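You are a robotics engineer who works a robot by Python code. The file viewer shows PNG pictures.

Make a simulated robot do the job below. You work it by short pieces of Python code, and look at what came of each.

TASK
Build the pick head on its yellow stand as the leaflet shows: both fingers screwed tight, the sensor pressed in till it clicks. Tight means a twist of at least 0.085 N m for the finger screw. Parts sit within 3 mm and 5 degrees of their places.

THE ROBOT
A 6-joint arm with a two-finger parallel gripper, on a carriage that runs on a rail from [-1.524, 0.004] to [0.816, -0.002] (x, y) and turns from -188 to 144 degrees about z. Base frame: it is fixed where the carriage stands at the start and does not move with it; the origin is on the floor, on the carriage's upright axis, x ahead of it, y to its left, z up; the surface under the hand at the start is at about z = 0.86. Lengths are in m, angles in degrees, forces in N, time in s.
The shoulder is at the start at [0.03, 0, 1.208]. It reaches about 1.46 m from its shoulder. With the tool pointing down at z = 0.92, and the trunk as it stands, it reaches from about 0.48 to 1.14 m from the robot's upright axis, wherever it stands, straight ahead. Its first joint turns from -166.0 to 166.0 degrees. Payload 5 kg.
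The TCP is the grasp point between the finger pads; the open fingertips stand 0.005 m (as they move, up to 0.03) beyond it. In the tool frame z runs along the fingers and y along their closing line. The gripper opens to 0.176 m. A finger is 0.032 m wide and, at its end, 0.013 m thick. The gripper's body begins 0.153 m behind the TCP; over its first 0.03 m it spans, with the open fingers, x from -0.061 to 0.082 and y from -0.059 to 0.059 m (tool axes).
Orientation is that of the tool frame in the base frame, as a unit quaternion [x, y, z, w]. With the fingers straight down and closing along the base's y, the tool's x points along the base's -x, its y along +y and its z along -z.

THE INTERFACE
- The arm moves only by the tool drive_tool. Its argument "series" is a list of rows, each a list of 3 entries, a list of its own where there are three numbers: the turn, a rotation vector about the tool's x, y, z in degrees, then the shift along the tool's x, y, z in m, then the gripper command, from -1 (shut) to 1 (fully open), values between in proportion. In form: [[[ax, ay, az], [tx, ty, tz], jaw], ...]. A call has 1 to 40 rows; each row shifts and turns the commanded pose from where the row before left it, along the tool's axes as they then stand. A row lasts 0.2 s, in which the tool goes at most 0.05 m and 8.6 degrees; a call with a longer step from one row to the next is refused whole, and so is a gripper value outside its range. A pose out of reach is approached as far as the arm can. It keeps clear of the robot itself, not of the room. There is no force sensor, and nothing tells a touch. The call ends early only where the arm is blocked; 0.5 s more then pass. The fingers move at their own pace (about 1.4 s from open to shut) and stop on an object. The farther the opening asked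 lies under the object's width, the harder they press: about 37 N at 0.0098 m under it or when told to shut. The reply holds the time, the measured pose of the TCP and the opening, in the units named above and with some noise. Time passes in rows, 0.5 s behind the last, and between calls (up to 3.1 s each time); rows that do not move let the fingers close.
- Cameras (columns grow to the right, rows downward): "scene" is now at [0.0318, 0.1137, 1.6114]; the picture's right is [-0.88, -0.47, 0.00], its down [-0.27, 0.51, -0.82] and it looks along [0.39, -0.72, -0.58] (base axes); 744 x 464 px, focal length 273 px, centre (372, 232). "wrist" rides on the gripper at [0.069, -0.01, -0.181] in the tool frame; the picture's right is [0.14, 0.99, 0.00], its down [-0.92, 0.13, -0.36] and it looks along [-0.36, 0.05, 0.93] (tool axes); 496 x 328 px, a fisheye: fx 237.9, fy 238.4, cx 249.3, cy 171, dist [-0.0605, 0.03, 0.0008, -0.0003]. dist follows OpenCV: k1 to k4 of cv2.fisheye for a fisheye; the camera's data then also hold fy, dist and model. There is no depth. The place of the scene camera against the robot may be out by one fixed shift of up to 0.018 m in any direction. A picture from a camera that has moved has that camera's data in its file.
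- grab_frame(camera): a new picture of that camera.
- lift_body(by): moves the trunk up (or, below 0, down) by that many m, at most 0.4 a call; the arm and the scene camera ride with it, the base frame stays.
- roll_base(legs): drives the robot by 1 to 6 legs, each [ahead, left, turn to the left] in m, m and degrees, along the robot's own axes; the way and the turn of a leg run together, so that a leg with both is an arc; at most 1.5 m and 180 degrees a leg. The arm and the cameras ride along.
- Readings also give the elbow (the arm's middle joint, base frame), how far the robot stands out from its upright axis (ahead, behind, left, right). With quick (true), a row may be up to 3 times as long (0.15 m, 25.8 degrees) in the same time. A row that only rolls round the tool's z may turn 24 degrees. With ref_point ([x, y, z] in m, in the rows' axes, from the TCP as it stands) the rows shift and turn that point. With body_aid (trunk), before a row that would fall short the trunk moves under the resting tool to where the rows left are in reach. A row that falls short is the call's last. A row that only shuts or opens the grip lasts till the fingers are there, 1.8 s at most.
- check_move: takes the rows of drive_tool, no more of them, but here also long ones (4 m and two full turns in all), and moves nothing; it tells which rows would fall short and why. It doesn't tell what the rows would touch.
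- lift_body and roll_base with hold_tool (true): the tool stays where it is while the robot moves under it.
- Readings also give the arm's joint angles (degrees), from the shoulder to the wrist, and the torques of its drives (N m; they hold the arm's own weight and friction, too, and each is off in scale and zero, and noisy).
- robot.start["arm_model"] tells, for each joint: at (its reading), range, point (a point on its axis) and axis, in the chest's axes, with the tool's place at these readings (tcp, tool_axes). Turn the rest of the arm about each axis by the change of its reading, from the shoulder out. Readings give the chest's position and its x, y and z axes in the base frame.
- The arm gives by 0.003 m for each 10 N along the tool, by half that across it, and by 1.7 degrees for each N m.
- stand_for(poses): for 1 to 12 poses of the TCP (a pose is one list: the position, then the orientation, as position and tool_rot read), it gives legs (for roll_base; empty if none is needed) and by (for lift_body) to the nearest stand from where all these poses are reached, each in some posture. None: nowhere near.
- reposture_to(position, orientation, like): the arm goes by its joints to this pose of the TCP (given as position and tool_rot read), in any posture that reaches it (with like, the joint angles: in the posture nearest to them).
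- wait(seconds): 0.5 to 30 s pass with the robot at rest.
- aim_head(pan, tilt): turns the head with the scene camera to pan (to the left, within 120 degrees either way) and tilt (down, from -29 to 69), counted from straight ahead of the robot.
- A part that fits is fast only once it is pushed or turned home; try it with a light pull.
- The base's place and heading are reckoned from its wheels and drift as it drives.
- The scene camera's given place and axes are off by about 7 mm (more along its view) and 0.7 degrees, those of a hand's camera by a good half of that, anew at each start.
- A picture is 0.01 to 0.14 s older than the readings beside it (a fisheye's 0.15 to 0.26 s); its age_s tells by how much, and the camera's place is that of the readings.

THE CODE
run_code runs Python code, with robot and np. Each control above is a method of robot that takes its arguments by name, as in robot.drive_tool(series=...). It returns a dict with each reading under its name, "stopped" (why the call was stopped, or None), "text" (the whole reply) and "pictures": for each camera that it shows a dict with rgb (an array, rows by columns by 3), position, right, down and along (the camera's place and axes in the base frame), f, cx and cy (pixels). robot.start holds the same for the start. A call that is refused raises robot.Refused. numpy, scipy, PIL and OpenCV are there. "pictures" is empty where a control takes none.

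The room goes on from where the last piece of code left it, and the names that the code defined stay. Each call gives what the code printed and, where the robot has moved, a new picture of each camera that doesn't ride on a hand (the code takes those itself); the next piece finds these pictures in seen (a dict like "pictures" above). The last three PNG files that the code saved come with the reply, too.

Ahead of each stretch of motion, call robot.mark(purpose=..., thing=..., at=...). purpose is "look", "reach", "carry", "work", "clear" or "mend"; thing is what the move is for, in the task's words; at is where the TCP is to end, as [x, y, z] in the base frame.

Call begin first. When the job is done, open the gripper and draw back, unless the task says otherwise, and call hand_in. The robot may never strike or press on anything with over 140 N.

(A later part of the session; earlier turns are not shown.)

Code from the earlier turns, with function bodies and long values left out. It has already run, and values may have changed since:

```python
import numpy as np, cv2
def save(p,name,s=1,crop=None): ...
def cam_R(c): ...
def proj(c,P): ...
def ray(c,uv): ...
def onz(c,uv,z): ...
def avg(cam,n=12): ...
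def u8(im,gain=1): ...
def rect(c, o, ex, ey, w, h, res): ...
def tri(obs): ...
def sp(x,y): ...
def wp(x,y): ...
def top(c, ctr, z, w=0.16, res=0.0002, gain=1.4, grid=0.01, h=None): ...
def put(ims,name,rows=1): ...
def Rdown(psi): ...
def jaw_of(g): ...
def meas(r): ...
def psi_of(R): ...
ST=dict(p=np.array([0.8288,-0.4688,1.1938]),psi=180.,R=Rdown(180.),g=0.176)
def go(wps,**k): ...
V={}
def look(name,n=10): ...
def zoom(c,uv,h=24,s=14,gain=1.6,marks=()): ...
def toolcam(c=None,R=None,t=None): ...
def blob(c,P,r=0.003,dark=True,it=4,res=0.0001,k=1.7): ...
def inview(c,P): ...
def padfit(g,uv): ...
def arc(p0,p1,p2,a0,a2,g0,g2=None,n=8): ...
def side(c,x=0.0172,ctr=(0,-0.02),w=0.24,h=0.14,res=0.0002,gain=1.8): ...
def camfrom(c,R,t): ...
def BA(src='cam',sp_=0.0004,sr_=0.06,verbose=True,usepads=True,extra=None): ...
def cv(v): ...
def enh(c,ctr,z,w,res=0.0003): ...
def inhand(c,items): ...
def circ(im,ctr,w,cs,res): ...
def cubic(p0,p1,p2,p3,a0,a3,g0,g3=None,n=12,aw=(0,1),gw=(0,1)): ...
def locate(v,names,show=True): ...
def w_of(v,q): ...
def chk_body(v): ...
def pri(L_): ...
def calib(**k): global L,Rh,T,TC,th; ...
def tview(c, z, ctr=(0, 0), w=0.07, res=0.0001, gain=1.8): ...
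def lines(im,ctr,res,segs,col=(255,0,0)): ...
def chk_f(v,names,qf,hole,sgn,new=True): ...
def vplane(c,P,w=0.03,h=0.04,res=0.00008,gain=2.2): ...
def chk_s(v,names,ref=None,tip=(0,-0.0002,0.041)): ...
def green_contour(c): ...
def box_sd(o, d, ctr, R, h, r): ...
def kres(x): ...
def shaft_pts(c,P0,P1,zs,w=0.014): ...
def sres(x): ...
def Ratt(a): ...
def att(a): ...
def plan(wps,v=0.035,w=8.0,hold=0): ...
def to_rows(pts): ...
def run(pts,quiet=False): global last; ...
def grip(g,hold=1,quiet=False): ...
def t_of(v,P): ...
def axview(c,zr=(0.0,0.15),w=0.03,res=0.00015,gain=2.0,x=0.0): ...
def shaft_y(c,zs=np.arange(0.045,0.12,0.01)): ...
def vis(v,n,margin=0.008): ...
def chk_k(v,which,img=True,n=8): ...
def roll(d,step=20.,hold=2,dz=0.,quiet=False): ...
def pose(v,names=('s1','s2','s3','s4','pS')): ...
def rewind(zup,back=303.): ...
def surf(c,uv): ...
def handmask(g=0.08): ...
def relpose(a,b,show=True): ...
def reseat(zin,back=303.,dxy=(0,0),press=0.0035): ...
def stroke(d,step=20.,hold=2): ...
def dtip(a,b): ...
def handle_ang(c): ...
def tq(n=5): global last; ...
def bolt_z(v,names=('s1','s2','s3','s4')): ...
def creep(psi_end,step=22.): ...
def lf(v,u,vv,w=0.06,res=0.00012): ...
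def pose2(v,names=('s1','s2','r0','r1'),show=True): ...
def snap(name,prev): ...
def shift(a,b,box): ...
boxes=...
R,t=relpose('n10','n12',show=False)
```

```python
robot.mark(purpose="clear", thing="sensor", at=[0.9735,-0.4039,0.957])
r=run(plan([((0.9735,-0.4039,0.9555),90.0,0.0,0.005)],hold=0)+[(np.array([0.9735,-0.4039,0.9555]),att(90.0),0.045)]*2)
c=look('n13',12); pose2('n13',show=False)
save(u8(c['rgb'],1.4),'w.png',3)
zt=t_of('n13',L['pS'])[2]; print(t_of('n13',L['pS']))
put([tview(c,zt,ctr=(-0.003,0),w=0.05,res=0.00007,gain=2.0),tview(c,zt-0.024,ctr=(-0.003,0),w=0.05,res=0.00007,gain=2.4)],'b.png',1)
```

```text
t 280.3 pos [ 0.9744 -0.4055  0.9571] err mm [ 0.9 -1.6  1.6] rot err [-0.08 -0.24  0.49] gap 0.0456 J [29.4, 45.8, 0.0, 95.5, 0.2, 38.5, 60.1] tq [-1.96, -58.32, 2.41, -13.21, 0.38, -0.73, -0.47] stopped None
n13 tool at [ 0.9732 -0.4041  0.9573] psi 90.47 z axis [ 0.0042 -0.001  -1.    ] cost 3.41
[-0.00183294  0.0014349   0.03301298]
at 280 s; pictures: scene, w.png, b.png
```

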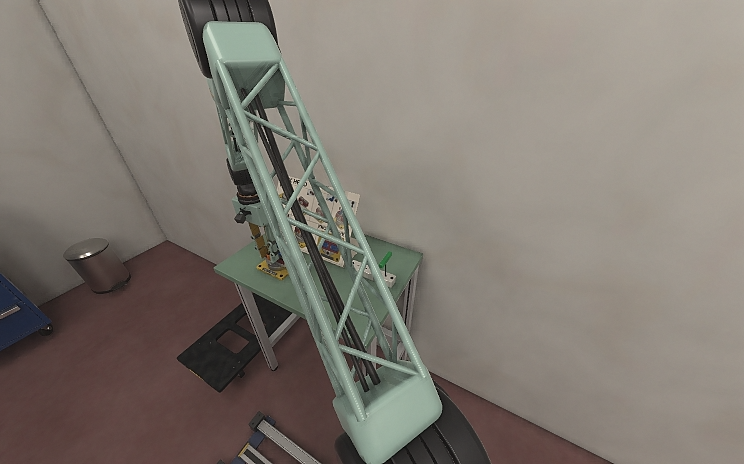

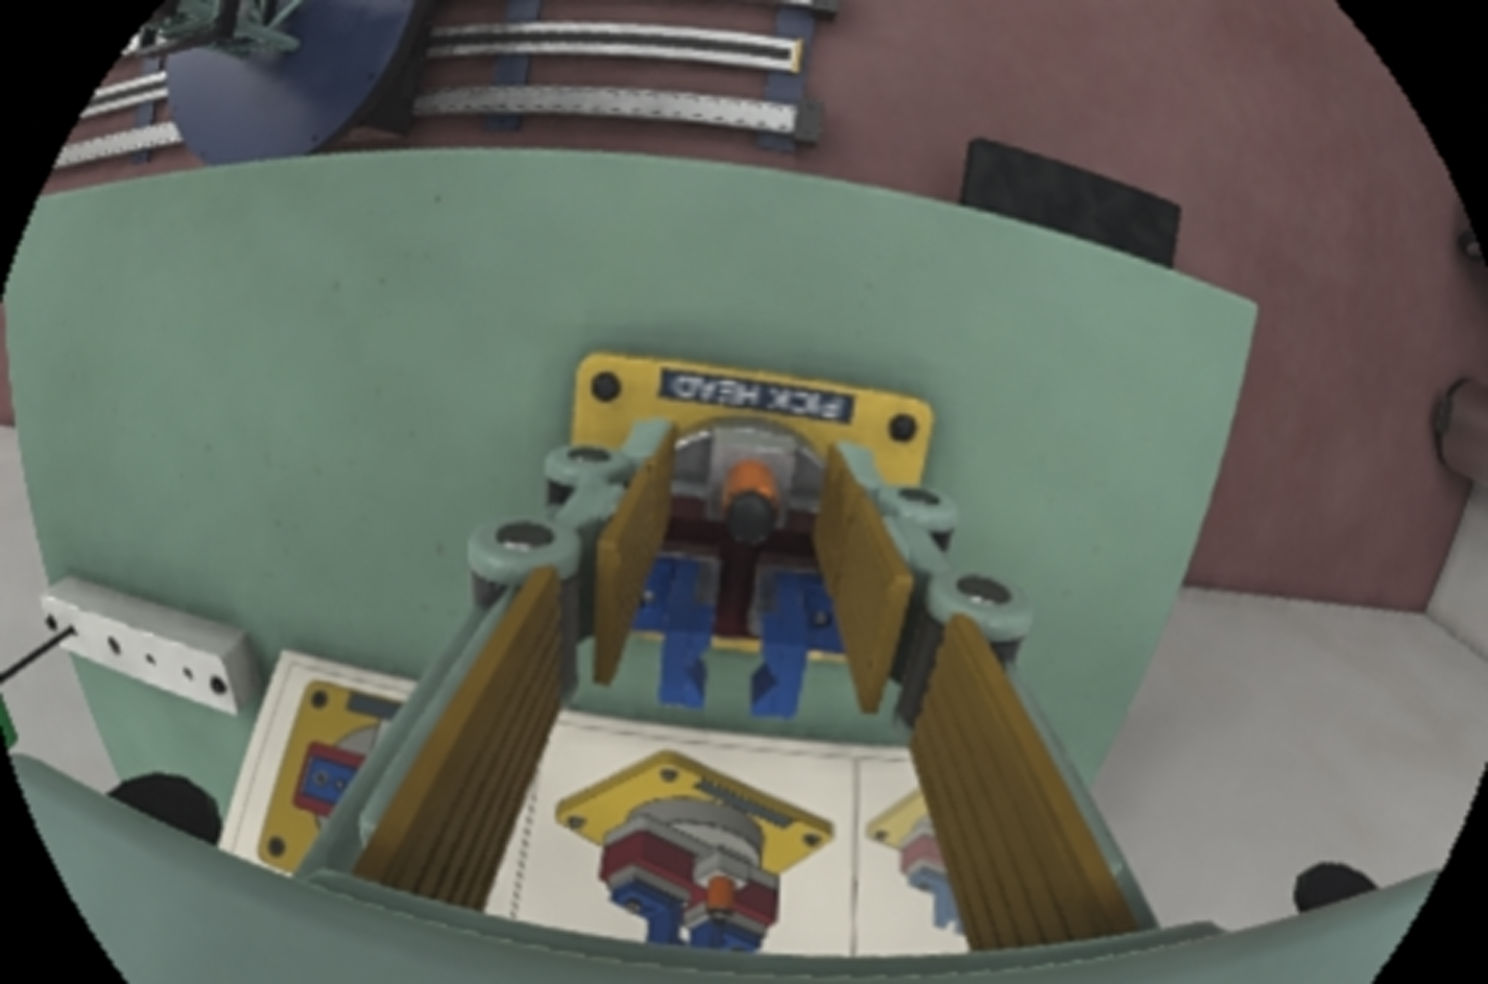

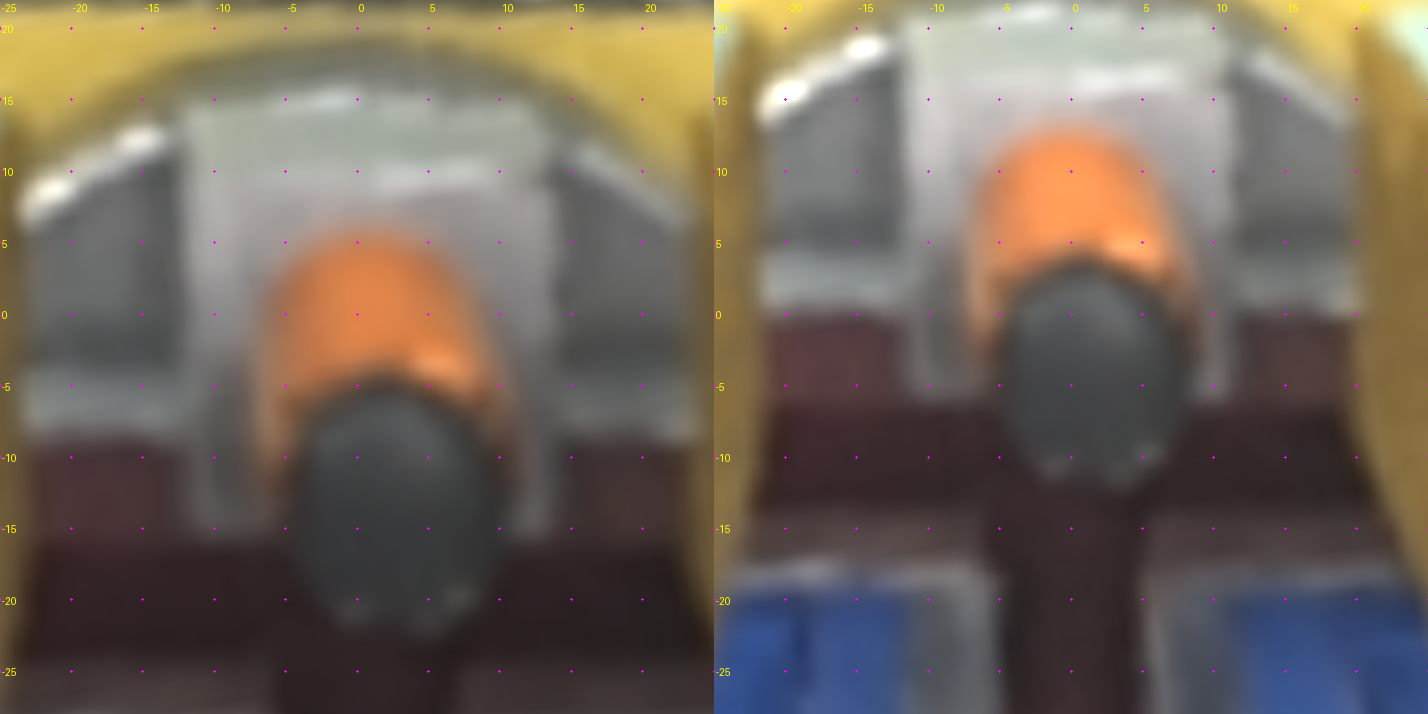

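```python
robot.mark(purpose="clear", thing="pick head", at=[0.9735,-0.285,1.02])
p0=ST['p'].copy(); p3=np.array([0.9735,-0.285,1.02])
w=cubic(p0,p0+(0,0.015,0.035),p3+(0,-0.05,0.0),p3,90.0,90.0,0.045,0.15,n=10,gw=(0.25,0.9))
r=go(w,v=0.025,hold=2)
c=look('z1',16); pose2('z1',names=('s1','s2','s3','s4'))
save(u8(c['rgb'],1.4),'w.png',3)
uv=proj(cv('z1'),np.array([0.9745,-0.43,0.925]))
put([zoom(c,uv,h=56,s=12,gain=1.7)],'a.png',1)
```

```text
t 282.4 pos [ 0.9727 -0.2848  1.0181] err mm [-0.8  0.2 -1.9] rot err [-0.24 -0.08  0.32] gap 0.1493 J [21.5, 38.6, 0.0, 101.9, -0.3, 39.3, 68.5] tq [-2.31, -52.87, 2.37, -15.95, 0.58, -0.8, -0.13] stopped None
  s1 [-0.07  1.66  0.  ] 5.67
  s2 [-1.42  1.96  0.  ] 5.69
  s3 [-1.62  5.9   0.  ] 4.87
  s4 [-1.29  3.69  0.  ] 5.01
z1 tool at [ 0.9734 -0.2854  1.0202] psi 90.39 z axis [ 0.0017 -0.0054 -1.    ] cost 11.54
at 282 s; pictures: scene, w.png, a.png
```

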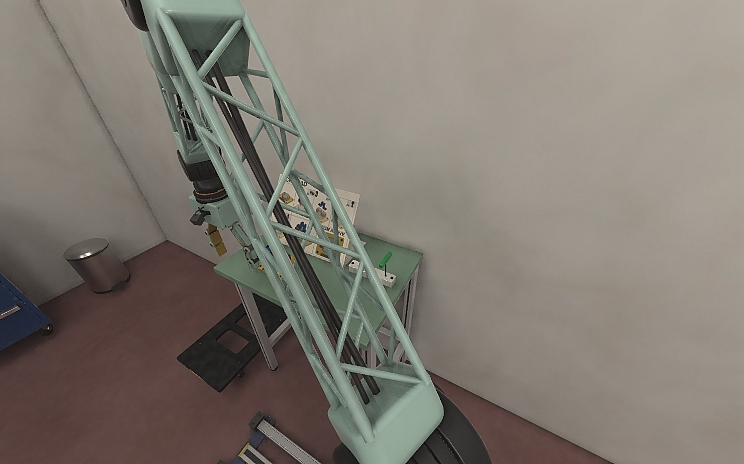

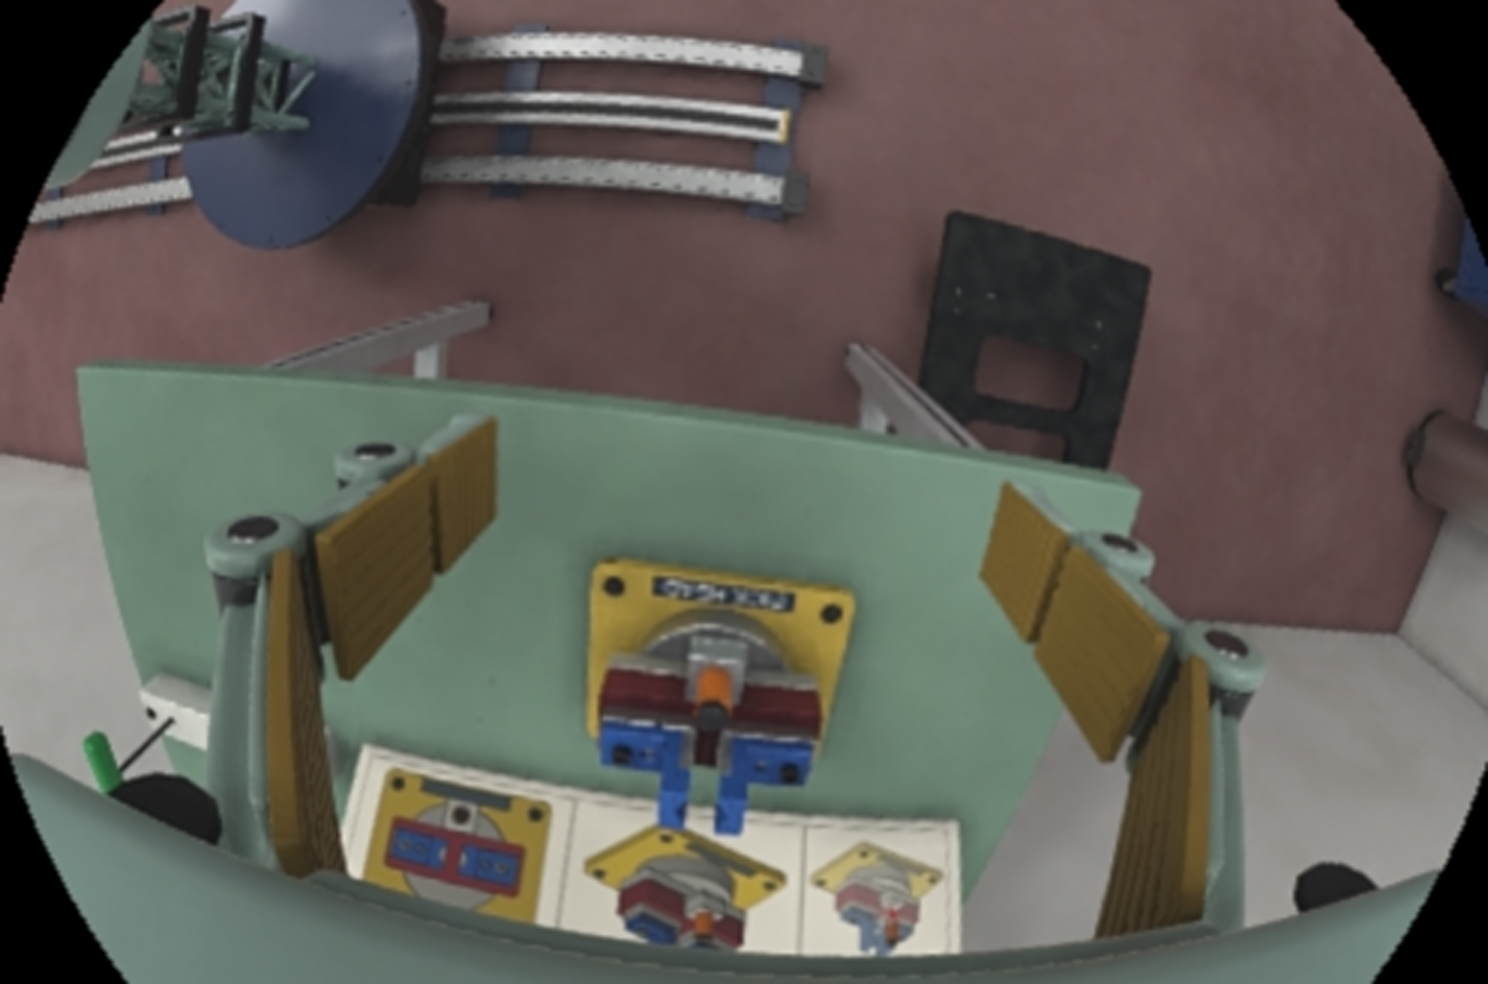

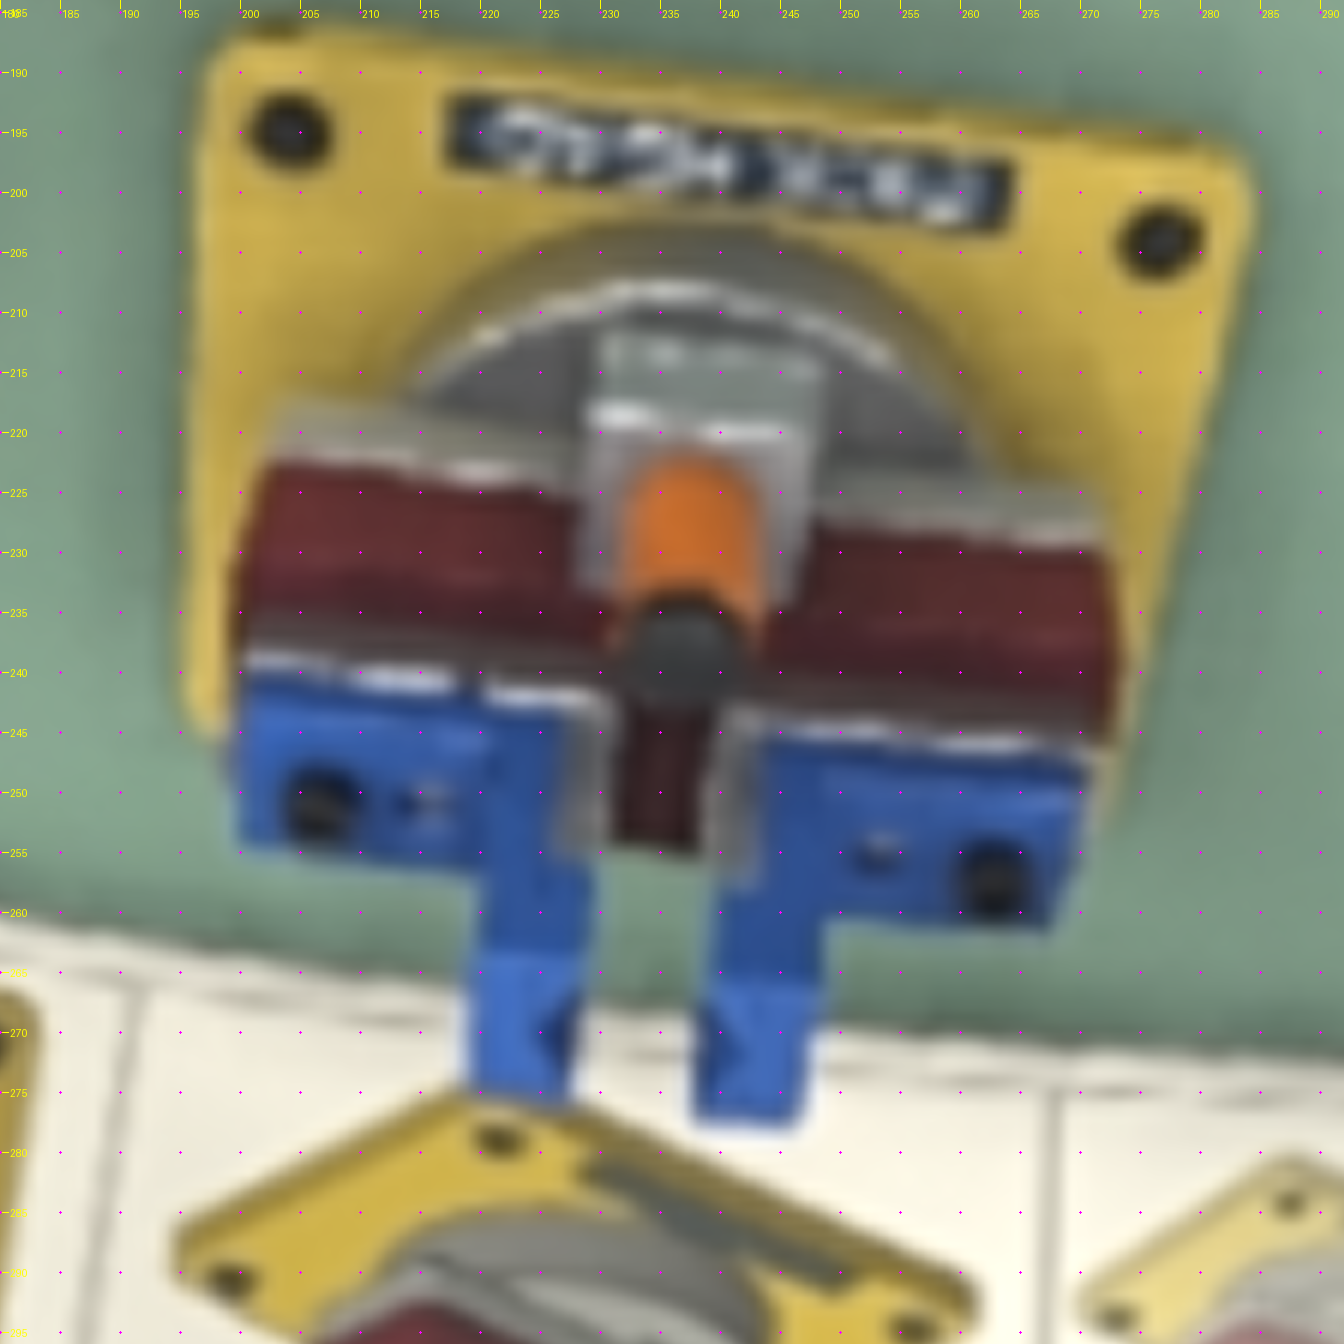

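```python
pose2('z1',names=('s1','s2'),show=False)
ims=[top(cv(v),(0.9745,-0.411),0.9243,w=0.045,res=0.00009,grid=0.005,gain=1.7) for v in ('n3','n13','z1')]
put(ims,'a.png',1)
ims=[top(cv('z1'),(0.9745,-0.441),z,w=0.14,h=0.05,res=0.00012,grid=0.005,gain=1.9) for z in (0.9435,0.980)]
put(ims,'b.png',2)
```

```text
z1 tool at [ 0.9732 -0.2853  1.0202] psi 90.32 z axis [ 0.0019 -0.0048 -1.    ] cost 5.0
at 282 s; pictures: a.png, b.png
```

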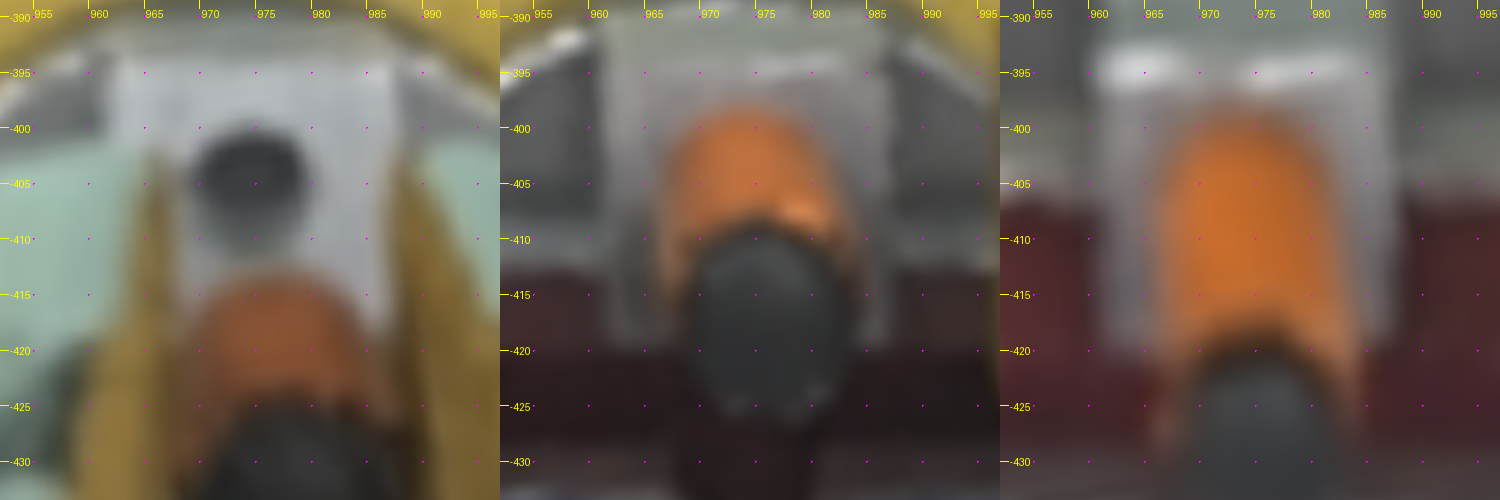

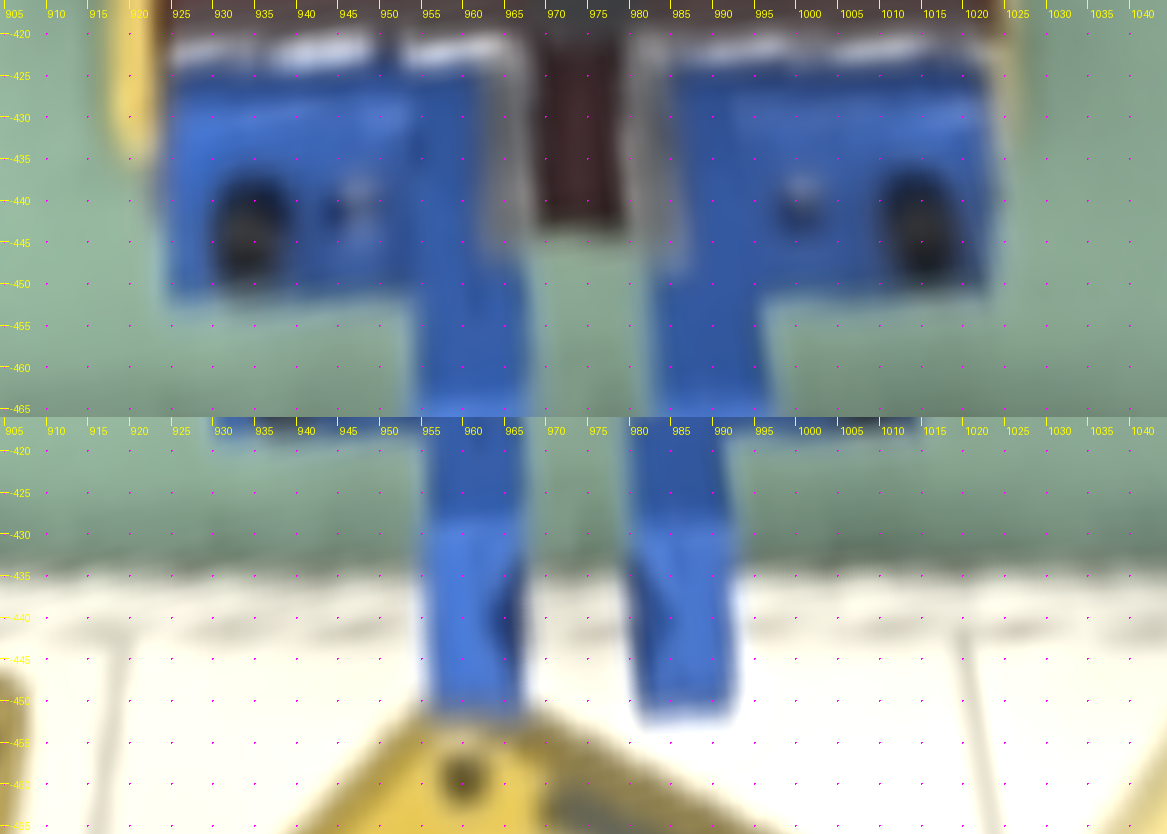

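Request:
hand_in()

```text
Handed in.
```

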